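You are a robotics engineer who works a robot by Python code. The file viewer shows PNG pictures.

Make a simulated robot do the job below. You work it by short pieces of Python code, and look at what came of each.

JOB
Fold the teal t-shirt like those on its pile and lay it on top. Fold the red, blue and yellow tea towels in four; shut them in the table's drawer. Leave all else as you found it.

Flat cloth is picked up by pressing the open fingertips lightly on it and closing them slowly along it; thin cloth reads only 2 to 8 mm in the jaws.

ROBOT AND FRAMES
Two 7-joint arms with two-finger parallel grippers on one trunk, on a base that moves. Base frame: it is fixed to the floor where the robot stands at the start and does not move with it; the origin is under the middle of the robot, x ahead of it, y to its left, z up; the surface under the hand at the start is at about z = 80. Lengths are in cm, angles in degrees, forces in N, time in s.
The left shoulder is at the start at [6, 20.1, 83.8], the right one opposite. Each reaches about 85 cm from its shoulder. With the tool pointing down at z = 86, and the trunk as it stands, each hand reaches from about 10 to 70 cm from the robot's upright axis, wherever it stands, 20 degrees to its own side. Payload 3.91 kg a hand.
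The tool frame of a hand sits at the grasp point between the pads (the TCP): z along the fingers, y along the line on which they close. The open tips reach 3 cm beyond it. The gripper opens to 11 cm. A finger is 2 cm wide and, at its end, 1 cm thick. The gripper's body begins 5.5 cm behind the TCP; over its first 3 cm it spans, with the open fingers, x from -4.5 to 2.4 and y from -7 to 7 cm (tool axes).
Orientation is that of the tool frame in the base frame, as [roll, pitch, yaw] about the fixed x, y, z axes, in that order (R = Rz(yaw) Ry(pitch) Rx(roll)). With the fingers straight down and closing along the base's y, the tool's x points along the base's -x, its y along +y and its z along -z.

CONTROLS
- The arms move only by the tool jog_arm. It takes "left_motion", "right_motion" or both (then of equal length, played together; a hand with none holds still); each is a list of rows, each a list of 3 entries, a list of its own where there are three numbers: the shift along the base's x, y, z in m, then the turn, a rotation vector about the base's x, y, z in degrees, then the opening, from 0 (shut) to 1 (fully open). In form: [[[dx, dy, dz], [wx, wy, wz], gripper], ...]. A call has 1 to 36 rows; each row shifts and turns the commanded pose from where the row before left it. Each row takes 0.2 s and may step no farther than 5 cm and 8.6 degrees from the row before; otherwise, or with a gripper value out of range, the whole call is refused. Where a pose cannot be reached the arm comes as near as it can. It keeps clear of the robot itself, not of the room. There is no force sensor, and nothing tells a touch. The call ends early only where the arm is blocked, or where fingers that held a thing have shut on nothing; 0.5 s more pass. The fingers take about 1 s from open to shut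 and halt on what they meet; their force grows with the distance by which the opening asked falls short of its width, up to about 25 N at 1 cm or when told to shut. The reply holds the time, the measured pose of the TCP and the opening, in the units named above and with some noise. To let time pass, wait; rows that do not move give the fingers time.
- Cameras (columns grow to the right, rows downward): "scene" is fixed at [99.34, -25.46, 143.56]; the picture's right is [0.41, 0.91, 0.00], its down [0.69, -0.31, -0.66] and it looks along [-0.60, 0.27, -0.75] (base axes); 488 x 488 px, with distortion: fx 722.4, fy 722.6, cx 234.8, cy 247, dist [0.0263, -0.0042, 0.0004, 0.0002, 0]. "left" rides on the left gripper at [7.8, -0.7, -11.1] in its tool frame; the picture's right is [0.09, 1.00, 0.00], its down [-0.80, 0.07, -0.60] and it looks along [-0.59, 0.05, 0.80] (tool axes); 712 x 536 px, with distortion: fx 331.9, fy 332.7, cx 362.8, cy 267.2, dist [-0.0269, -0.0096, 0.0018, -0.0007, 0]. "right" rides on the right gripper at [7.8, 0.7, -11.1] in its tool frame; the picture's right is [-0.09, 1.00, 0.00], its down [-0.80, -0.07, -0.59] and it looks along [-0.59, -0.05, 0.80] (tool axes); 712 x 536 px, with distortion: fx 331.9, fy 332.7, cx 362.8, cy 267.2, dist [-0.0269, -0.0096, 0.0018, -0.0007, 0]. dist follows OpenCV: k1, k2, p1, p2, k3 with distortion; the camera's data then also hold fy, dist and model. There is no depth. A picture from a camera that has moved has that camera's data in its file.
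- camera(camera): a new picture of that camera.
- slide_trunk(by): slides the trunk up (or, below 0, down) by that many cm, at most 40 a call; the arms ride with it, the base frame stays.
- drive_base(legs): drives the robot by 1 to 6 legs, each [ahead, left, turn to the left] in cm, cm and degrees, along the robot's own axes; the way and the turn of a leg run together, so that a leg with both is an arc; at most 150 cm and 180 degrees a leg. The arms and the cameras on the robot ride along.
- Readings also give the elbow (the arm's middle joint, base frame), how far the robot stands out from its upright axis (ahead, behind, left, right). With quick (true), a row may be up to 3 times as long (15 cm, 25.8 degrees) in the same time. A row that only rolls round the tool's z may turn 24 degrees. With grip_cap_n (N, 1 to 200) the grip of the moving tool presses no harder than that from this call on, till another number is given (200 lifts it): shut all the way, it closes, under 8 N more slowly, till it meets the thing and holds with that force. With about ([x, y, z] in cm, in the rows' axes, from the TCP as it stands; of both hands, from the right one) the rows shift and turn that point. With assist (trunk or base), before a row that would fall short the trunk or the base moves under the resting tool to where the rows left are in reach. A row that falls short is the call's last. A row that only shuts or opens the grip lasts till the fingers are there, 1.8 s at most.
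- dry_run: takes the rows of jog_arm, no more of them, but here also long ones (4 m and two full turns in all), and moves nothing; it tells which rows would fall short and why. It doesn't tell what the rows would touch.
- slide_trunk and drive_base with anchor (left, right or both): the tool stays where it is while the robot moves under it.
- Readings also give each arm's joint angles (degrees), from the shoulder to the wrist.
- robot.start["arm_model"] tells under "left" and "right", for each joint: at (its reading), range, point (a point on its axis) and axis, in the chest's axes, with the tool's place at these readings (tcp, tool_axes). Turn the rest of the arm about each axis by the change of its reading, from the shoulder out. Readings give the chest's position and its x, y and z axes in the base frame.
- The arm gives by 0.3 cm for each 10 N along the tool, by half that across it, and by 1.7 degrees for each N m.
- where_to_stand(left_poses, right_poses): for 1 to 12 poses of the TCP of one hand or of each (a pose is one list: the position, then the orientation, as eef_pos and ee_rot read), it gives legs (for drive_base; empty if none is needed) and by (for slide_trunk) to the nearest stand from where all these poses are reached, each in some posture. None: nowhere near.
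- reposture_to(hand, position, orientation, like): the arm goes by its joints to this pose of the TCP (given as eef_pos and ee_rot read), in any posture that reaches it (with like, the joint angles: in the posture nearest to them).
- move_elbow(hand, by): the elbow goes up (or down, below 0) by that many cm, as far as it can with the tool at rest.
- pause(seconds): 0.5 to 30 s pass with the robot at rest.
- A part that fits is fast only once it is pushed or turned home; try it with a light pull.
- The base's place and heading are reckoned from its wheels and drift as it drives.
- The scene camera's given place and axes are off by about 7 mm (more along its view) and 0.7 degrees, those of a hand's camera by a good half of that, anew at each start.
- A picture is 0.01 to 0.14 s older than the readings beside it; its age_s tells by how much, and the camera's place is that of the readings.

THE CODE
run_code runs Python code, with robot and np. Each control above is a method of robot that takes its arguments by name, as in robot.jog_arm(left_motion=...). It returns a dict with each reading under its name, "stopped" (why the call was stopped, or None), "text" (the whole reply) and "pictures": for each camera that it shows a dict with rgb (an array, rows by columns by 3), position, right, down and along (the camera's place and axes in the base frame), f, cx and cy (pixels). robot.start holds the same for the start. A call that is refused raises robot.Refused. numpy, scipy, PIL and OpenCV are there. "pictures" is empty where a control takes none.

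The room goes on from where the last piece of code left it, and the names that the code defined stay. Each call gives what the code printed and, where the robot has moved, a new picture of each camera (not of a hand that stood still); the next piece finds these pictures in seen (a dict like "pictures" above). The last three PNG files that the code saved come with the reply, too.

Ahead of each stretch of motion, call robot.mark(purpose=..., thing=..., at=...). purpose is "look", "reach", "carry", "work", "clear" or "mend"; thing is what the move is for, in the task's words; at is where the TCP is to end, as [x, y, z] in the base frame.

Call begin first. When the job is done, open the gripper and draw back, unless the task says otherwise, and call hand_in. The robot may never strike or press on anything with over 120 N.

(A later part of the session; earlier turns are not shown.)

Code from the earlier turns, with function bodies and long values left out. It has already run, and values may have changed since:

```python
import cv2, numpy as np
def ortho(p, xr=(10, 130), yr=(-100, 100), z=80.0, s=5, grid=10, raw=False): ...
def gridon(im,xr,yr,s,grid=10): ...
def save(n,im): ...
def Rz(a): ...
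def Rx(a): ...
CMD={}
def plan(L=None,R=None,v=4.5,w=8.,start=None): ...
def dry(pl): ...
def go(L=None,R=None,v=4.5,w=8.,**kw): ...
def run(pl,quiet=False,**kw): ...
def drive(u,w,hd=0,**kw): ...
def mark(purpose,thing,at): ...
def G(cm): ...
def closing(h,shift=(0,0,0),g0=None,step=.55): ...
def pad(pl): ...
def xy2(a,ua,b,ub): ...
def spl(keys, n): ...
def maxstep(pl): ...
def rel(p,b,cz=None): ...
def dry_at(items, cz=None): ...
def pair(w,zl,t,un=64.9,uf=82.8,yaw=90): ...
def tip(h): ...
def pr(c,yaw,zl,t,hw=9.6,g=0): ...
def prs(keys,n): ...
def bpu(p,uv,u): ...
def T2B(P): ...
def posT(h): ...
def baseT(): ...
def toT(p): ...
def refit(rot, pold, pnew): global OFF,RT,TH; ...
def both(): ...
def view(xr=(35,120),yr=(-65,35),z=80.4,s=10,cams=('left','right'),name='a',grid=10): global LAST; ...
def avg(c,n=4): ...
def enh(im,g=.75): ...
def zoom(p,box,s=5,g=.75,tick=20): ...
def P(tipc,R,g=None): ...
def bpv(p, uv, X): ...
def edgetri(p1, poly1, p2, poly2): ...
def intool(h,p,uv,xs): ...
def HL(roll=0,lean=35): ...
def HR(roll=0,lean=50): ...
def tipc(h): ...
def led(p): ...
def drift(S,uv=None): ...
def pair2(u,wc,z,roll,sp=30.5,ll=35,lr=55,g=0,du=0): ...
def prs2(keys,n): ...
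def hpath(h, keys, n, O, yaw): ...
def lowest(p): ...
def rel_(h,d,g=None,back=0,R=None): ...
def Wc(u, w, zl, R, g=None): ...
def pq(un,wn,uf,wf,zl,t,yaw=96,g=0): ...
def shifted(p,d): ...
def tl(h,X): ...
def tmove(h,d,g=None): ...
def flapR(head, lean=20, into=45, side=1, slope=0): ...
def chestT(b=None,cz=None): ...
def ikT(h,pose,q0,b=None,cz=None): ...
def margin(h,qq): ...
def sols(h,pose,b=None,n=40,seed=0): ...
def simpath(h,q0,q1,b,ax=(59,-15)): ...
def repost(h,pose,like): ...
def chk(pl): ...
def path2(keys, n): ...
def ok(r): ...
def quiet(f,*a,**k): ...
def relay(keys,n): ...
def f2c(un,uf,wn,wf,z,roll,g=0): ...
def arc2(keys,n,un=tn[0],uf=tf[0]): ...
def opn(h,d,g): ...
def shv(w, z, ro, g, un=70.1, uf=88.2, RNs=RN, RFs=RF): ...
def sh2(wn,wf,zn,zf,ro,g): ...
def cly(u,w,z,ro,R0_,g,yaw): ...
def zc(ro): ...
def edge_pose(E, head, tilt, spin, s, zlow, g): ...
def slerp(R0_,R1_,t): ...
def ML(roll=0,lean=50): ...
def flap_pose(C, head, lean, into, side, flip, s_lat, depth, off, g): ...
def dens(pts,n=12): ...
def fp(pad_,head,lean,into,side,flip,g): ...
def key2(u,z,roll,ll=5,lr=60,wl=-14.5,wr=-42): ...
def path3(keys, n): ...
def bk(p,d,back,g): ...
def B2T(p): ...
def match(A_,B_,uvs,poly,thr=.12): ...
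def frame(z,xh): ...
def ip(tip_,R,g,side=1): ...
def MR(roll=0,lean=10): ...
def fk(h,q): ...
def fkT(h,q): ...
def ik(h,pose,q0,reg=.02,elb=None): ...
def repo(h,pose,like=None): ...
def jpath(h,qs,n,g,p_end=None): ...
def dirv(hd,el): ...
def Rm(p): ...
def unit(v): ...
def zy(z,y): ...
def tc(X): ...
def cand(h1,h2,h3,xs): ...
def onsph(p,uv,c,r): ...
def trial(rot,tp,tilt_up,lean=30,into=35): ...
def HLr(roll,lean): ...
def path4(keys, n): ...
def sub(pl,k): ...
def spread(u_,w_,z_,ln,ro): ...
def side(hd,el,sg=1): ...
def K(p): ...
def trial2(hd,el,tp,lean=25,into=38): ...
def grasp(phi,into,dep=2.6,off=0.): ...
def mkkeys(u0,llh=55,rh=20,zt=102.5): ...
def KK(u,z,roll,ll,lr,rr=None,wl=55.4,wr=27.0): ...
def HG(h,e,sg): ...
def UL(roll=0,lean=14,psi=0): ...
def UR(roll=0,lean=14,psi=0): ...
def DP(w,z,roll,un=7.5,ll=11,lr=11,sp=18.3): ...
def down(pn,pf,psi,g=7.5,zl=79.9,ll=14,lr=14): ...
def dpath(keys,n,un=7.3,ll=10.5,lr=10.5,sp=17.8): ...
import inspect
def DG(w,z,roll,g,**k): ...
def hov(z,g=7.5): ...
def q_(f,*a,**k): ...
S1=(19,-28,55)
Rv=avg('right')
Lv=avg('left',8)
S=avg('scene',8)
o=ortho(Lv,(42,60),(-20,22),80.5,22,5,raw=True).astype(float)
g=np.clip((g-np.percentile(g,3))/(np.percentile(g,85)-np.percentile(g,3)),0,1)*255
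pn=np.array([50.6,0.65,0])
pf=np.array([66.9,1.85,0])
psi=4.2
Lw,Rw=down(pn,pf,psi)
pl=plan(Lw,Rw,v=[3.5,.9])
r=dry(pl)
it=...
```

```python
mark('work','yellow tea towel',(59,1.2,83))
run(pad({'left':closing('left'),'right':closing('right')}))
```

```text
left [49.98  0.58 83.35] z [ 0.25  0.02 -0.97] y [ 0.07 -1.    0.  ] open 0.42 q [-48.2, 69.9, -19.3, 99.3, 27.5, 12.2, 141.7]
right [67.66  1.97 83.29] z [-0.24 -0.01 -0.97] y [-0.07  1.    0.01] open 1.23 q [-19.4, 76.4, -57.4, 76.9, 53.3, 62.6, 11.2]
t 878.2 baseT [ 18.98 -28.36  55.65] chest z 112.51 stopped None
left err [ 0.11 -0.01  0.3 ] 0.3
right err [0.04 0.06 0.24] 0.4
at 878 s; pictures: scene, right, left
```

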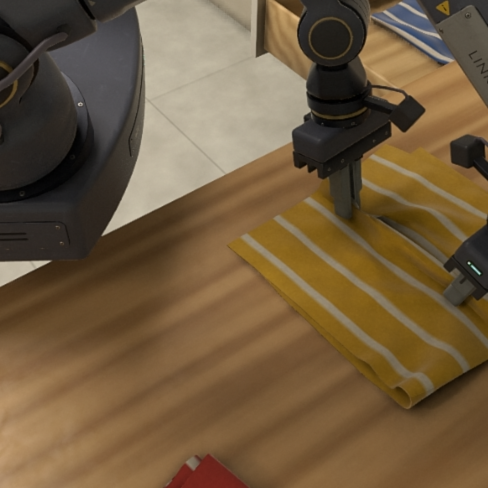

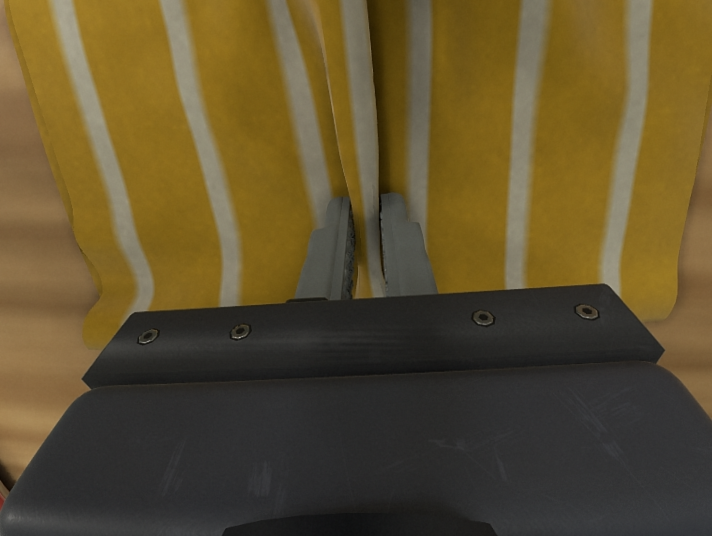

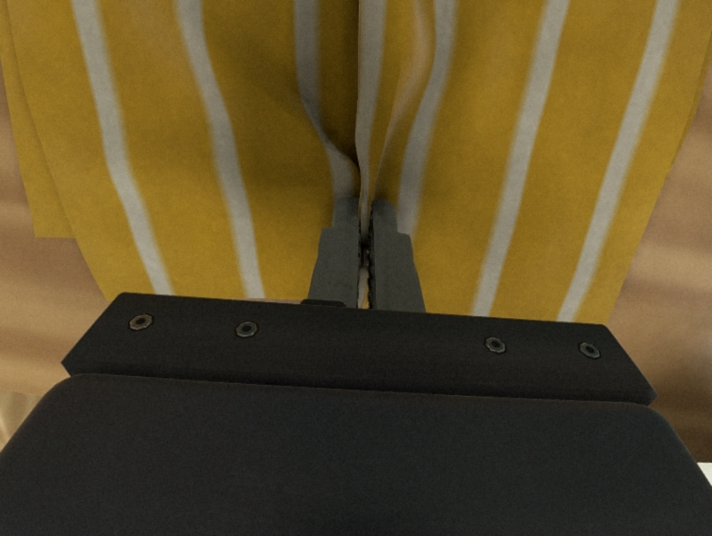

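```python
import linecache
ks=sorted([k for k in linecache.cache if k.startswith('code') and k[4:].isdigit()],key=lambda k:int(k[4:]))
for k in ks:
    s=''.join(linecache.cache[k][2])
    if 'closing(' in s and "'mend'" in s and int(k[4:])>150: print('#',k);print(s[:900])
Lv=avg('left');Rv=avg('right')
save('a',zoom(Rv,(270,100,470,310),4));save('b',zoom(Lv,(270,100,470,310),4))
```

```text
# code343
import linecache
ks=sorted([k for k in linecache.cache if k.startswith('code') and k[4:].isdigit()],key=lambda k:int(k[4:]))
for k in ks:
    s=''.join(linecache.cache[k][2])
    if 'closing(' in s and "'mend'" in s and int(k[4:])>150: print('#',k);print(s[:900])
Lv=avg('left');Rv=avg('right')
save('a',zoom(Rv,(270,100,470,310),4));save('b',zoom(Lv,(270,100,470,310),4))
at 878 s; pictures: a.png, b.png
```

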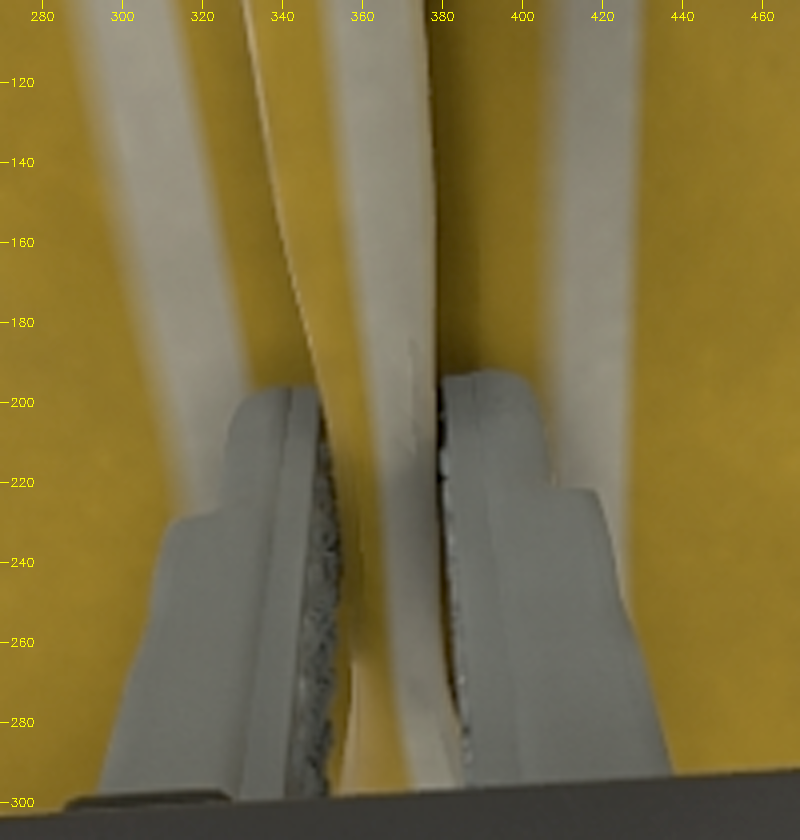

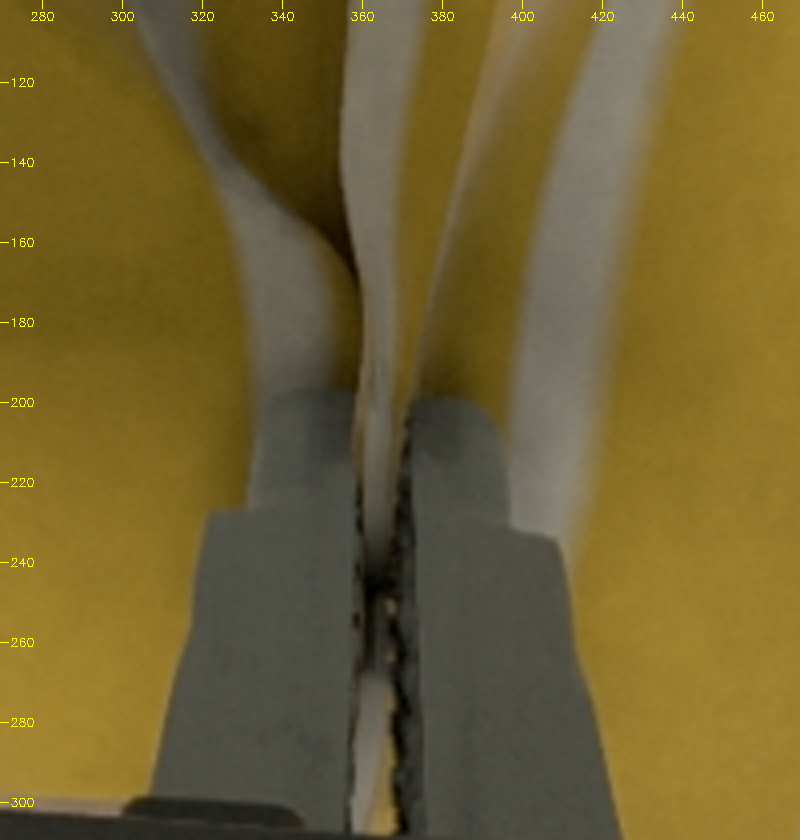

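```python
mark('mend','yellow tea towel',CMD['right'][0])
p0,R0,_=CMD['right'];y=R0[:,1]
rows=[[p0+[0,0,.7],R0,G(1.5)],[p0+[0,0,.8]-.3*y,R0,G(3.0)],[p0+[0,0,.6]-.3*y,R0,G(3.0)],[p0+[0,0,.2]-.3*y,R0,G(3.0)],[p0-.3*y,R0,G(3.0)]]
run({'right':rows},quiet=True)
run({'right':closing('right',.3*y,step=.55)})
Rv=avg('right');save('a',zoom(Rv,(270,100,470,310),4))
```

```text
left [49.96  0.59 83.35] z [ 0.25  0.02 -0.97] y [ 0.07 -1.    0.  ] open 0.42 q [-48.1, 69.9, -19.2, 99.3, 27.5, 12.1, 141.7]
right [67.66  1.88 83.3 ] z [-0.24 -0.02 -0.97] y [-0.07  1.   -0.  ] open 1.26 q [-19.3, 76.4, -57.2, 76.7, 52.5, 62.7, 11.7]
t 881.9 baseT [ 18.98 -28.36  55.65] chest z 112.51 stopped None
right err [ 0.04 -0.02  0.25] 0.2
at 882 s; pictures: scene, a.png
```

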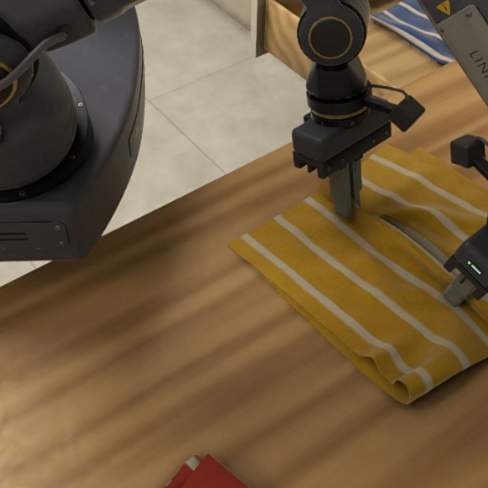

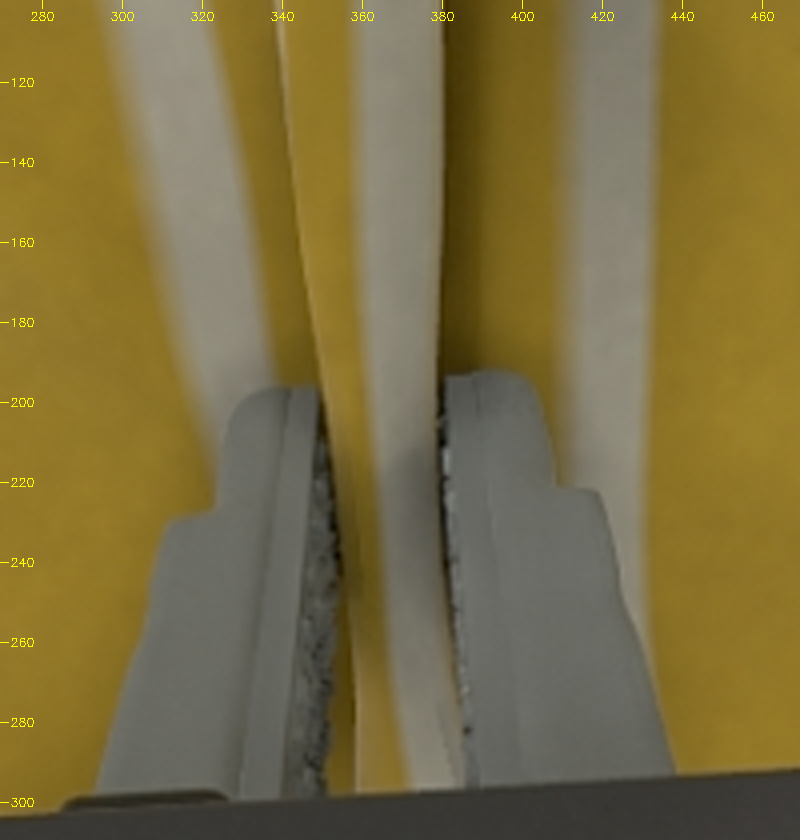

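```python
p0,R0,_=CMD['right'];y=R0[:,1];g1=3.0;c=p0+(0.63-g1/2)*y
rows=[[p0+[0,0,.7],R0,G(1.6)],[c+[0,0,.8],R0,G(g1)],[c+[0,0,.6],R0,G(g1)],[c+[0,0,.15],R0,G(g1)],[c+[0,0,-.08],R0,G(g1)]]
run({'right':rows},quiet=True)
run({'right':closing('right',(g1/2)*y,step=.5)})
Rv=avg('right');save('a',zoom(Rv,(270,100,470,310),4))
```

```text
left [49.98  0.6  83.35] z [ 0.25  0.02 -0.97] y [ 0.07 -1.    0.  ] open 0.42 q [-48.1, 69.9, -19.2, 99.3, 27.5, 12.1, 141.7]
right [67.61  2.51 83.29] z [-0.24 -0.02 -0.97] y [-0.07  1.   -0.  ] open 0.7 q [-19.5, 77.1, -57.6, 75.4, 53.0, 63.6, 12.6]
t 884.6 baseT [ 18.98 -28.36  55.65] chest z 112.52 stopped None
right err [ 0.03 -0.03  0.32] 0.3
at 885 s; pictures: scene, right, a.png
```

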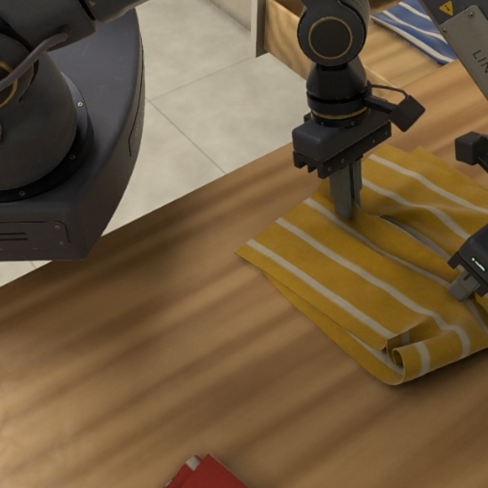

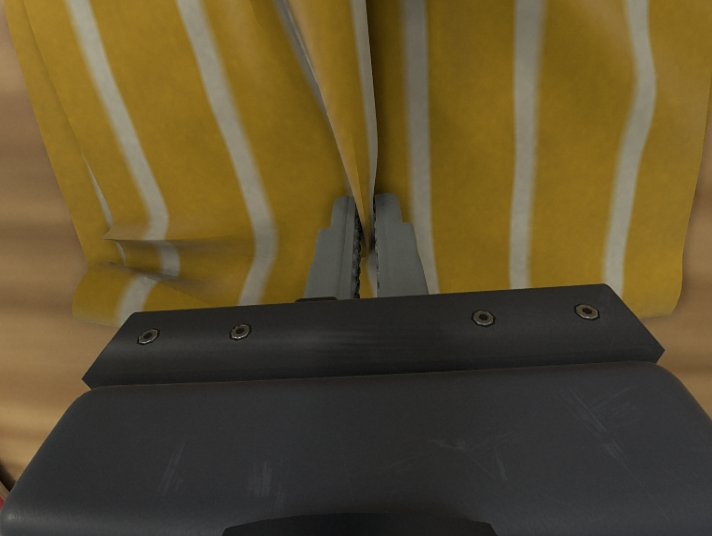

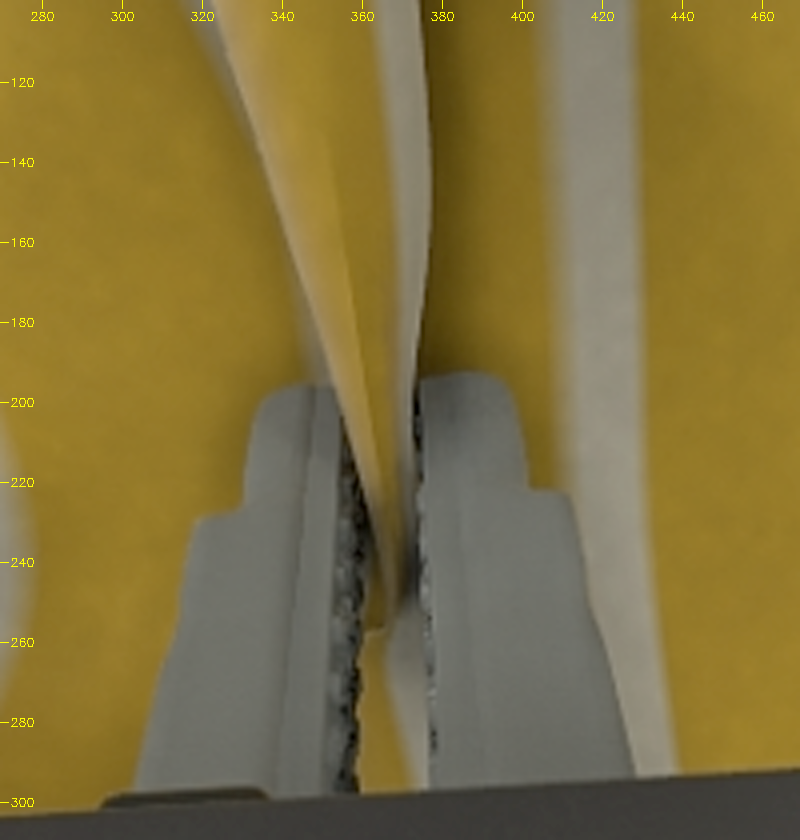

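```python
mark('work','yellow tea towel',(59,1.5,90))
cl,cr=CMD['left'],CMD['right']
go([(cl[0]+[0,0,7.3],cl[1],0)],[(cr[0]+[0,0,7.3],cr[1],0)],v=1.3)
S=avg('scene');save('a',cv2.resize(S['rgb'][110:440,190:488],None,fx=3,fy=3,interpolation=cv2.INTER_CUBIC))
```

```text
left [49.85  0.63 90.44] z [ 0.24  0.02 -0.97] y [ 0.07 -1.   -0.  ] open 0.42 q [-55.2, 60.7, -25.5, 101.8, 26.9, 21.5, 144.2]
right [67.51  2.52 90.33] z [-0.24 -0.02 -0.97] y [-0.07  1.   -0.  ] open 0.38 q [-24.5, 69.7, -61.6, 78.2, 49.1, 69.3, 14.5]
t 886.2 baseT [ 18.98 -28.36  55.65] chest z 112.39 stopped None
left err [-0.03  0.04  0.09] 0.2
right err [-0.07 -0.01  0.06] 0.3
at 886 s; pictures: scene, right, left, a.png
```

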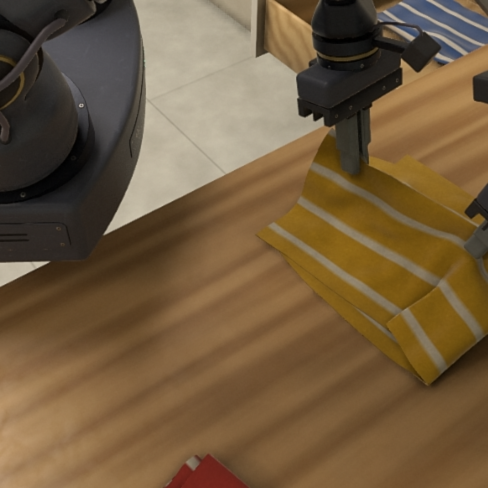

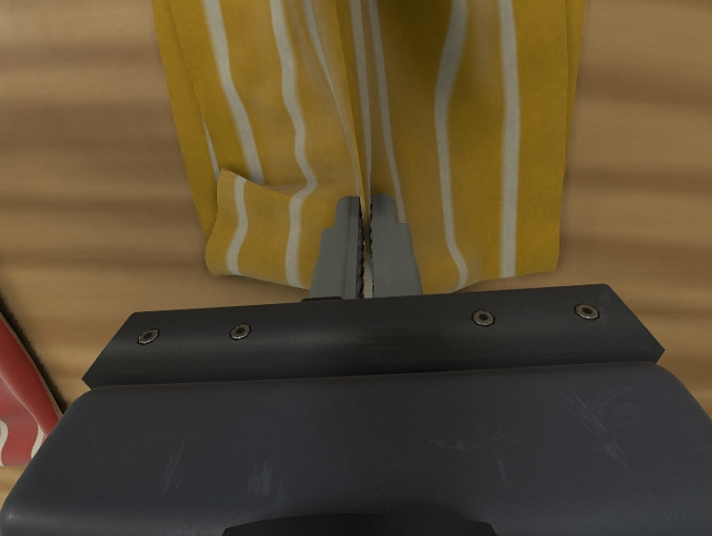

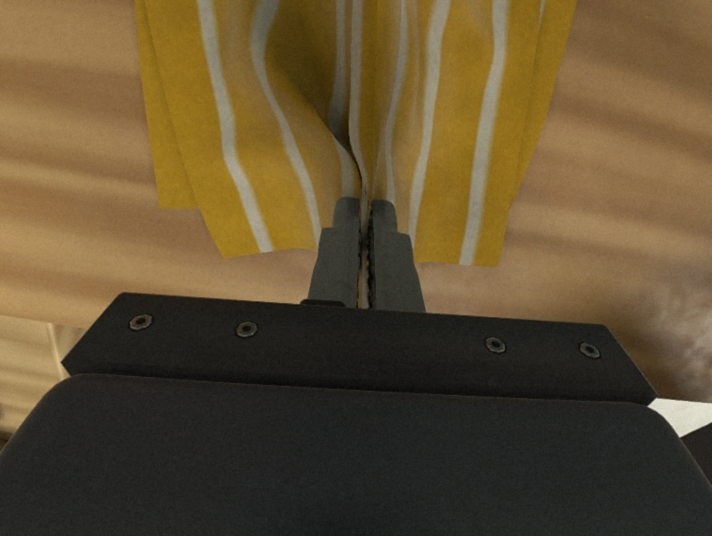

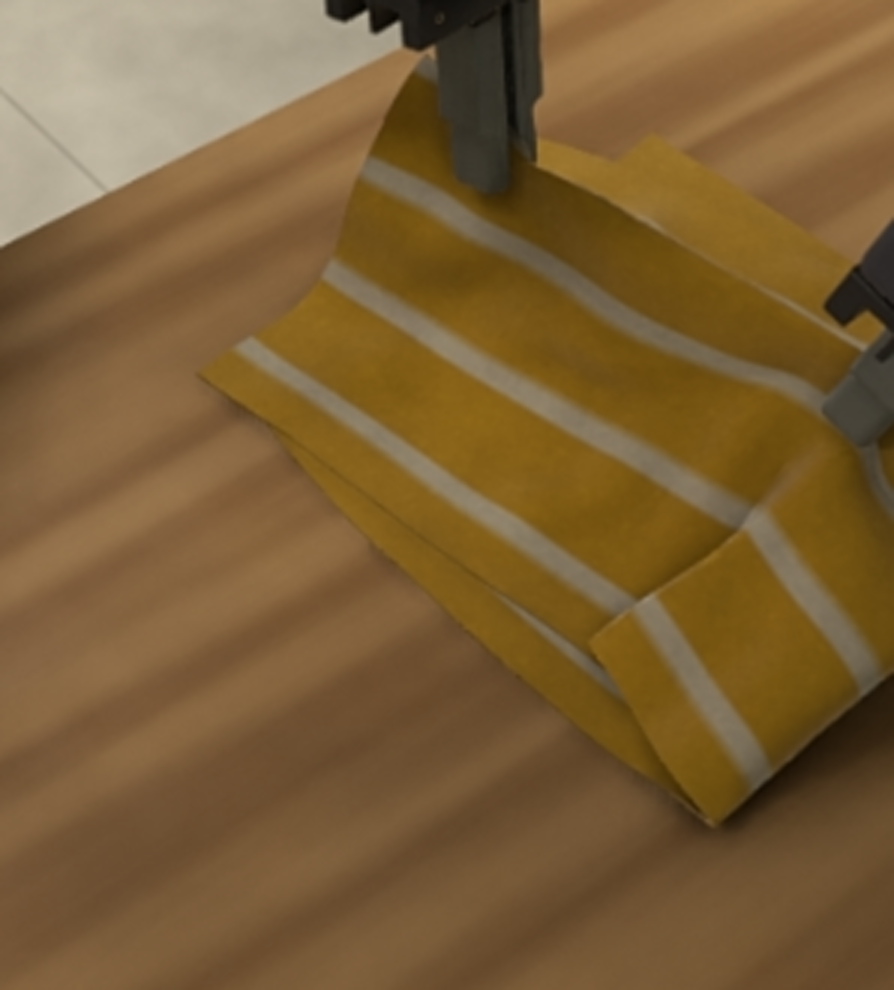

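```python
mark('carry','yellow tea towel',(59,1.5,102))
cl,cr=CMD['left'],CMD['right']
go([(cl[0]+[0,0,12],cl[1],0)],[(cr[0]+[0.2,0,12],cr[1],0)],v=1.8)
S=avg('scene');save('a',cv2.resize(S['rgb'][20:350,190:488],None,fx=3,fy=3,interpolation=cv2.INTER_CUBIC))
```

```text
left [ 49.89   0.59 102.44] z [ 0.25  0.02 -0.97] y [ 0.07 -1.   -0.  ] open 0.42 q [-64.9, 47.9, -34.6, 99.3, 20.2, 38.8, 151.7]
right [ 67.72   2.53 102.31] z [-0.24 -0.02 -0.97] y [-0.07  1.   -0.  ] open 0.38 q [-30.8, 60.1, -68.9, 75.2, 42.8, 82.2, 19.2]
t 888.1 baseT [ 18.98 -28.35  55.65] chest z 112.55 stopped None
left err [ 0.02 -0.01  0.09] 0.3
right err [-0.06  0.    0.04] 0.2
at 889 s; pictures: scene, right, left, a.png
```

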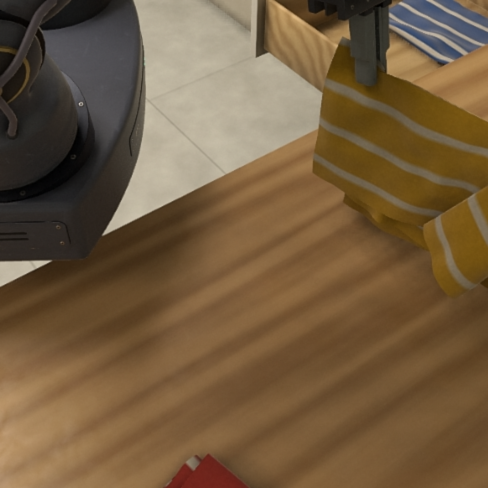

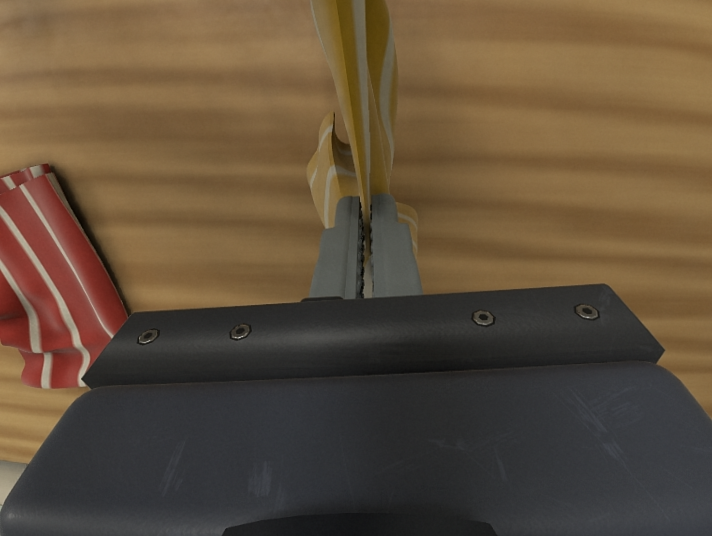

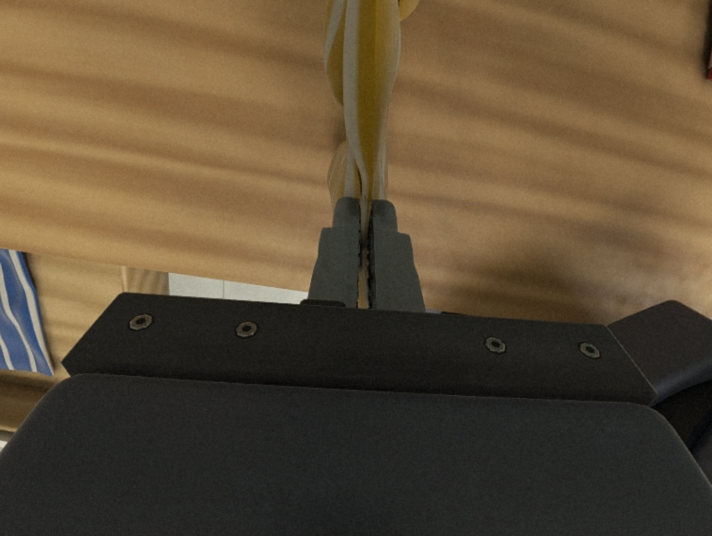

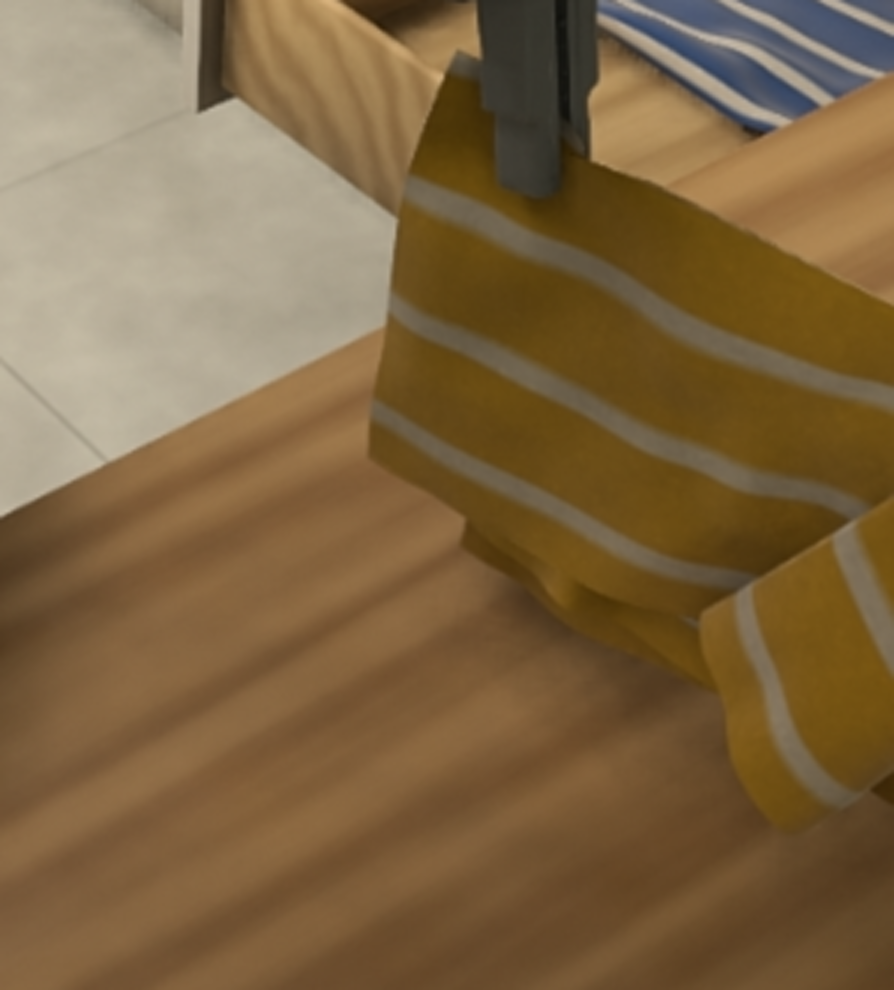

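```python
S2=(17,-5,87);YK=dict(un=9.0,sp=16.5,ll=12.5,lr=11.5)
c0=DG(22.3,99.5,0,0,**YK);c1=[rel(c0[0],S2),rel(c0[1],S2)]
def rigid(a,b,n):
    # both hands from poses a to b, keeping their distance
    ma=(a[0][0]+a[1][0])/2;mb=(b[0][0]+b[1][0])/2;da=a[1][0]-a[0][0];db=b[1][0]-b[0][0]
    an=(np.degrees(np.arctan2(db[1],db[0])-np.arctan2(da[1],da[0]))+180)%360-180;out={'left':[],'right':[]}
    for i in range(1,n+1):
        t=i/n;t=t*t*(3-2*t)*.6+.4*t;d=Rz(an*t)@((1-t)*da+t*(Rz(-an)@db));m=ma+(mb-ma)*t
        out['left'].append([m-d/2,slerp(a[0][1],b[0][1],t),b[0][2]]);out['right'].append([m+d/2,slerp(a[1][1],b[1][1],t),b[1][2]])
    return out
pl=rigid([CMD['left'],CMD['right']],c1,14);r=dry(pl);print(maxstep(pl) if 0 else '',np.round(c1[0][0],1),np.round(c1[1][0],1))
if ok(r):
    mark('carry','yellow tea towel',(17,22.3,102))
    run(pl)
    S=avg('scene');save('a',cv2.resize(S['rgb'][0:330,60:390],None,fx=3,fy=3,interpolation=cv2.INTER_CUBIC))
```

```text
dry 14 rows step 1 : every row is in reach
 [ 25.8  -0.5 102.4] [ 41.   -9.8 102.4]
left [ 25.78  -0.51 102.44] z [ 0.19 -0.11 -0.98] y [-0.52 -0.85  0.  ] open 0.38 q [-58.6, 10.9, -37.9, 137.7, -1.0, 35.6, 115.1]
right [ 40.89  -9.76 102.41] z [-0.17  0.1  -0.98] y [0.52 0.86 0.  ] open 0.35 q [-78.7, 23.4, -59.5, 133.9, 19.6, 39.0, 91.5]
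t 893.4 baseT [ 18.98 -28.35  55.65] chest z 112.48 stopped None
left err [-0.02  0.03  0.01] 0.1
right err [-0.07  0.01 -0.03] 0.3
at 896 s; pictures: scene, right, left, a.png
```

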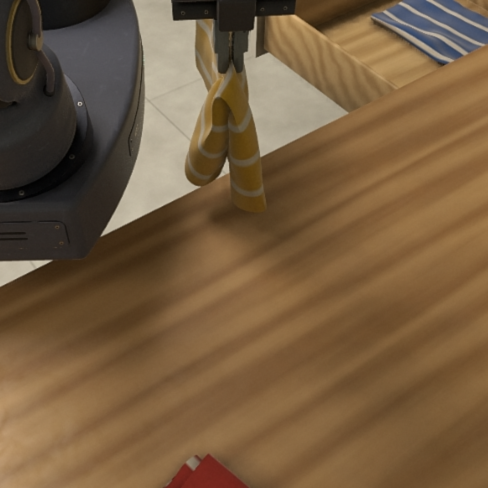

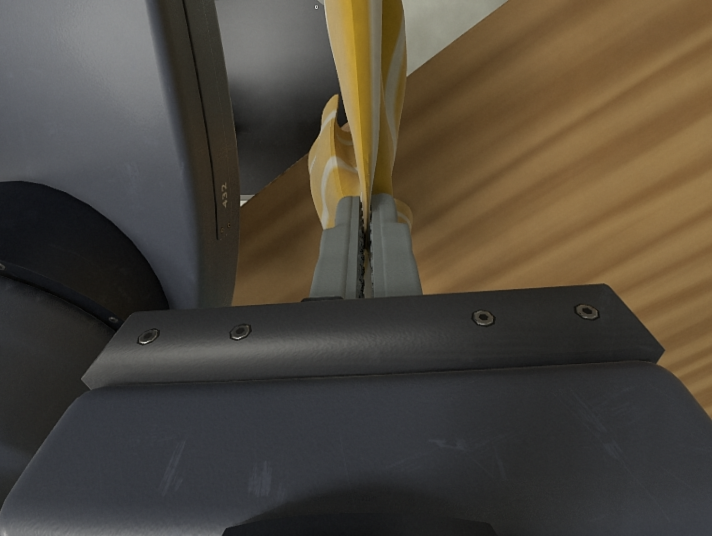

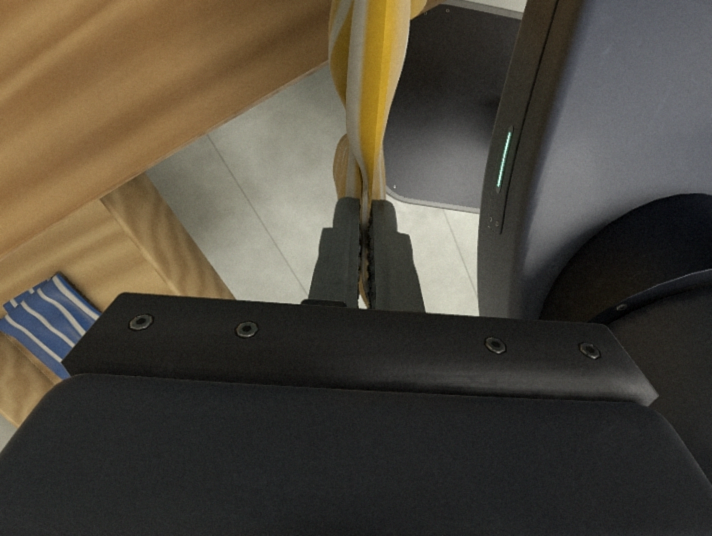

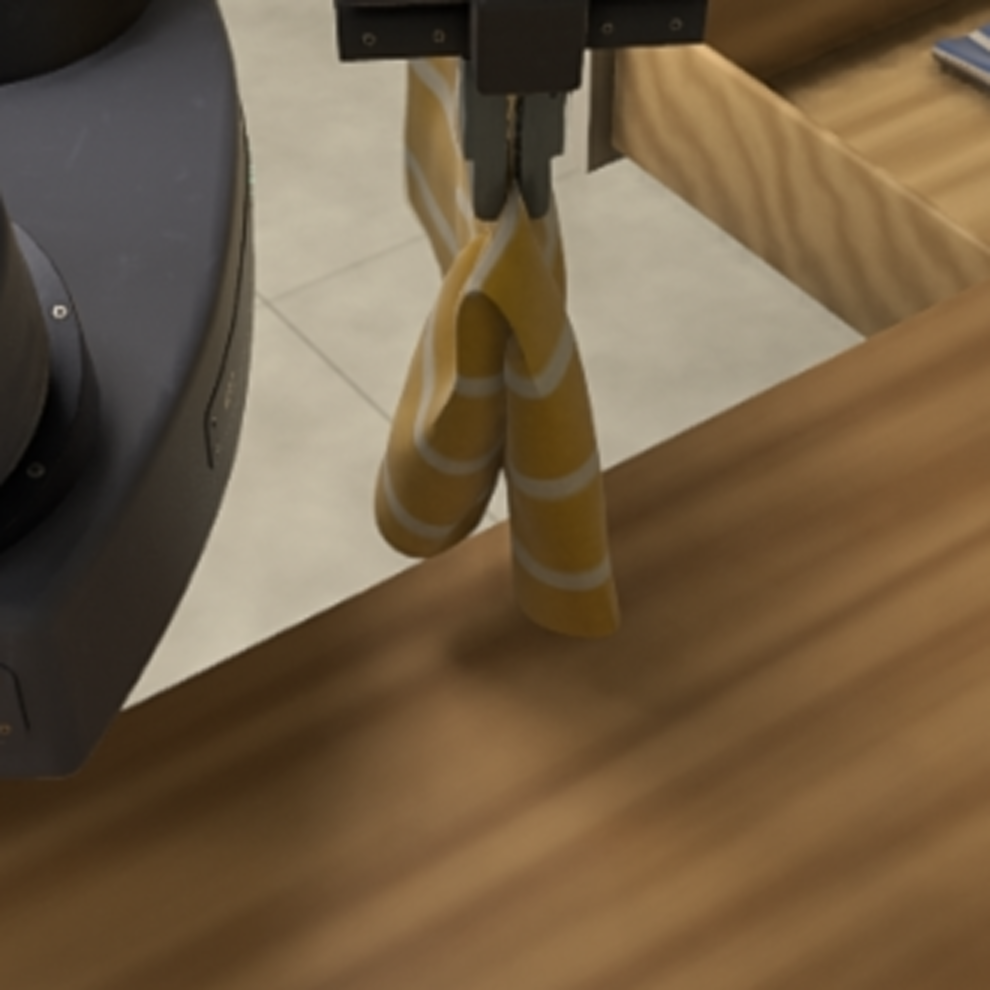

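```python
drive(*S2)
Lv=avg('left');Rv=avg('right')
save('a',ortho(Lv,(-8,42),(15,65),74.3,14,5));save('b',ortho(Rv,(-8,42),(15,65),74.3,14,5))
```

```text
left [  8.45  21.94 102.48] z [ 0.22 -0.   -0.98] y [-0. -1. -0.] open 0.38 q [-58.6, 10.8, -37.9, 137.6, -1.1, 35.8, 115.1]
right [ 26.17  21.91 102.41] z [-0.2  -0.   -0.98] y [-0.  1.  0.] open 0.35 q [-78.5, 23.5, -59.4, 133.9, 19.6, 39.1, 91.4]
t 898.0 baseT [16.49 -5.96 86.75] chest z 112.48 stopped None
at 900 s; pictures: scene, right, left, a.png, b.png
```

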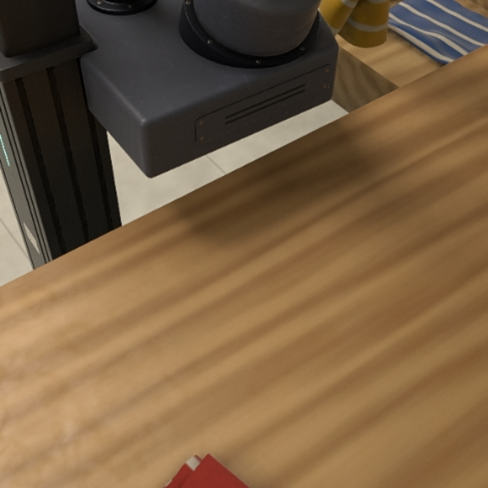

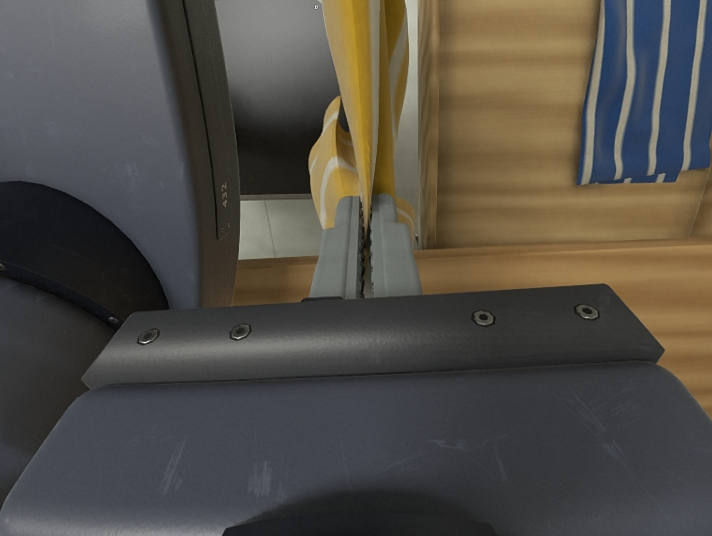

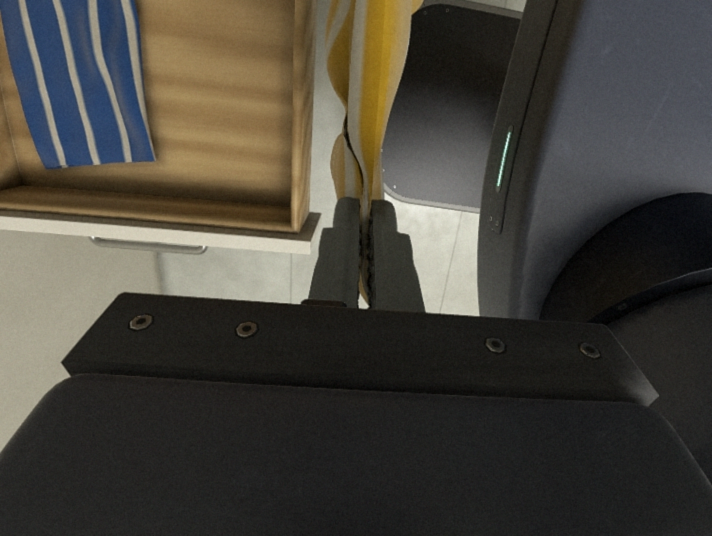

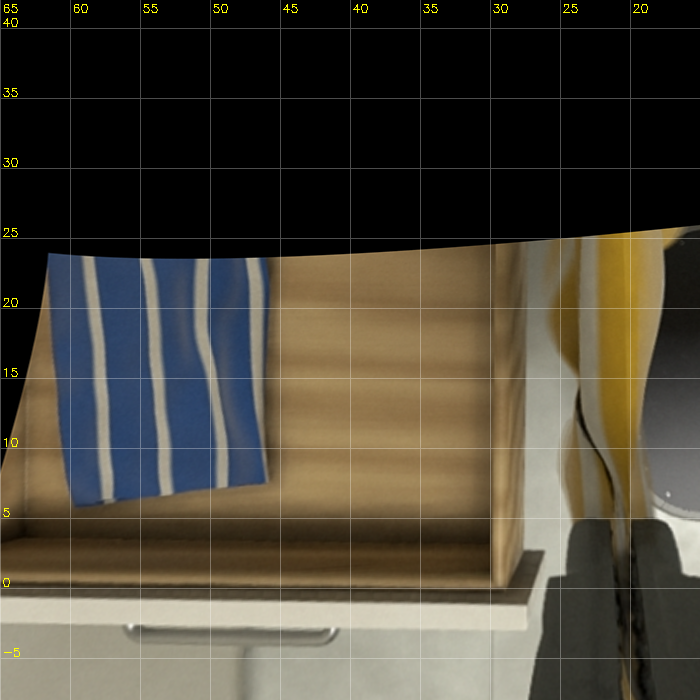

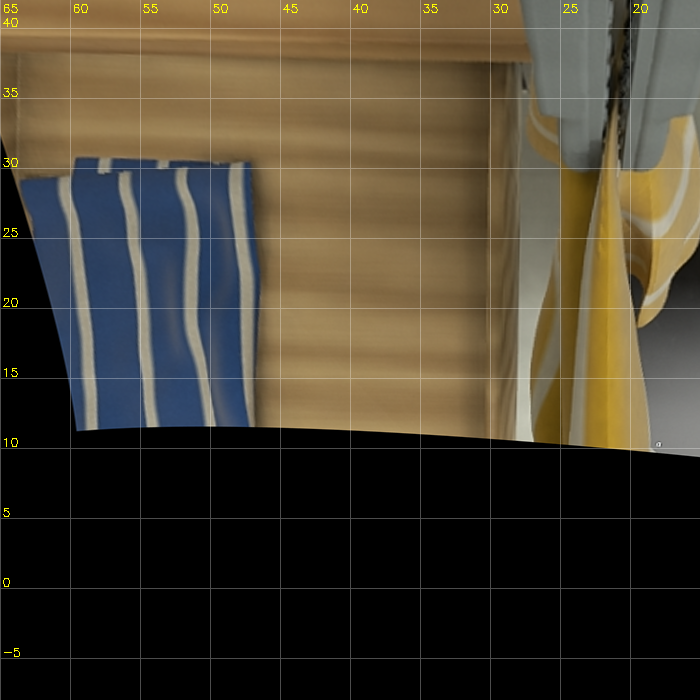

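```python
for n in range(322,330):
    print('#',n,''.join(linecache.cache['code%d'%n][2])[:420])
keys=[(21.94,99.5,0),(22.8,91,-4),(23.8,84,-12),(29,79.5,-22),(36,76,-28),(42,73.8,-30),(45,72.5,-30),(47.2,69.5,-30),(48.4,66.7,-30)]
pl=dpath(keys,26,**YK);r=dry(pl)
```

```text
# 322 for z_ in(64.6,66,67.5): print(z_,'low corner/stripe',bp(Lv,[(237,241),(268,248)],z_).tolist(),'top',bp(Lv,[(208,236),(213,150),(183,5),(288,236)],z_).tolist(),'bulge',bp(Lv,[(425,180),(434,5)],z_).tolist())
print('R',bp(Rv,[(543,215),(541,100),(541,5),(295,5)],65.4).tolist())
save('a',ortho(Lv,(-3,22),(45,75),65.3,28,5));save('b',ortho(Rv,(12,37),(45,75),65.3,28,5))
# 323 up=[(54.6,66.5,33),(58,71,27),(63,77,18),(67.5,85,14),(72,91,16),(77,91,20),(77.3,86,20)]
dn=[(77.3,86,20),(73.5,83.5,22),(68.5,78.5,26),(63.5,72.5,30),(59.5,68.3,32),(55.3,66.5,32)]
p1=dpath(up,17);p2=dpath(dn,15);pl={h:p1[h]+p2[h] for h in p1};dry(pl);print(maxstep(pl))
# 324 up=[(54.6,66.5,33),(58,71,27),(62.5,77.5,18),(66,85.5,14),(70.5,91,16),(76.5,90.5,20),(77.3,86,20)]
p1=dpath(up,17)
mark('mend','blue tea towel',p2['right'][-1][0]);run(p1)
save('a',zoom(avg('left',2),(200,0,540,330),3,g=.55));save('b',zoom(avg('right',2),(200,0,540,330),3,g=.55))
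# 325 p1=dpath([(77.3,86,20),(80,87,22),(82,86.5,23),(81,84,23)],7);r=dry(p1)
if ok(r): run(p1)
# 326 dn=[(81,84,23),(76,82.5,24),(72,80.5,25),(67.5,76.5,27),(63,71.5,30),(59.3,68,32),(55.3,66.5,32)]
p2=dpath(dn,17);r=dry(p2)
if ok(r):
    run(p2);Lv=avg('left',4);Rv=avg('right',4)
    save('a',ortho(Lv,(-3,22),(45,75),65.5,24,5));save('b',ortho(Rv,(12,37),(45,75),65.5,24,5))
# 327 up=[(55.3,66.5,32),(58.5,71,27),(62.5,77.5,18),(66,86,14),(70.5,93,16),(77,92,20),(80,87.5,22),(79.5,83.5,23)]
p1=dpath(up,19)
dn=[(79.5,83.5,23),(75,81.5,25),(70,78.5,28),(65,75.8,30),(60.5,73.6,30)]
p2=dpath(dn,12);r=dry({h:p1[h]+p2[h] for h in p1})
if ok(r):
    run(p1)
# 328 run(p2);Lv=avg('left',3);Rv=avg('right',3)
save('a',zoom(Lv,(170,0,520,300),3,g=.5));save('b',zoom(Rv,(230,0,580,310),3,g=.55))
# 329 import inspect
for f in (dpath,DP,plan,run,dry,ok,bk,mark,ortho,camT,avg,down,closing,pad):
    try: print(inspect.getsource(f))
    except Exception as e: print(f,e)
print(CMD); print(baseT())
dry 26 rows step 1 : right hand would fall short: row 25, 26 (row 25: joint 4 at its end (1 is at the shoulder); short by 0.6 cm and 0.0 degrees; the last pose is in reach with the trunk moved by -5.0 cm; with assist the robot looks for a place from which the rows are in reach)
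at 900 s; pictures: scene
```

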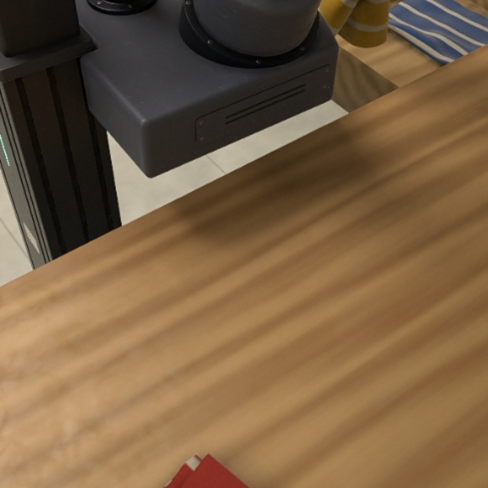

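```python
for re in (26,22,18,14):
    k1=[(21.94,99.5,0),(22.6,91,-5),(23.2,83.5,-16)]
    k2=[(23.2,83.5,-16),(27.5,81.5,-22),(32.5,78.5,-26),(37.5,75.8,-28),(42,73.6,-28)]
    k3=[(42,73.6,-28),(45,72.5,-27),(47.2,69.5,-re-1),(48.3,66.7,-re)]
    p1=dpath(k1,8,**YK);p2=dpath(k2,12,**YK);p3=dpath(k3,8,**YK)
    ks_=[DG(50.5,68,-re+6,2.6,**YK),DG(52,70,-re+12,2.6,**YK),DG(52,75,0,2.6,**YK)]
    pl={h:p1[h]+p2[h]+p3[h]+[k[i] for k in ks_] for i,h in enumerate(('left','right'))}
    print(re,q_(dry,pl)['text'][:250])
```

```text
26 every row is in reach
22 every row is in reach
18 every row is in reach
14 every row is in reach
at 900 s; pictures: scene
```

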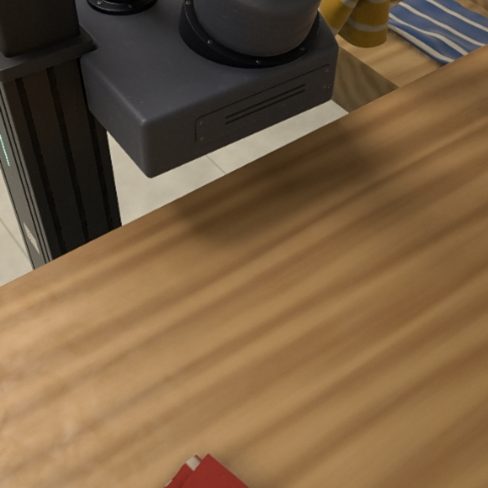

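```python
re=26;k3=[(42,73.6,-28),(45,72.5,-27),(47.2,69.5,-re-1),(48.3,66.7,-re)]
p3=dpath(k3,8,**YK)
mark('carry','yellow tea towel',(17,48.3,69))
run(p1,quiet=True)
Lv=avg('left',2);Rv=avg('right',2);S=avg('scene',2)
save('a',zoom(Lv,(170,0,520,300),3,g=.5));save('b',zoom(Rv,(230,0,580,310),3,g=.55))
```

```text
at 903 s; pictures: scene, right, left, a.png, b.png
```

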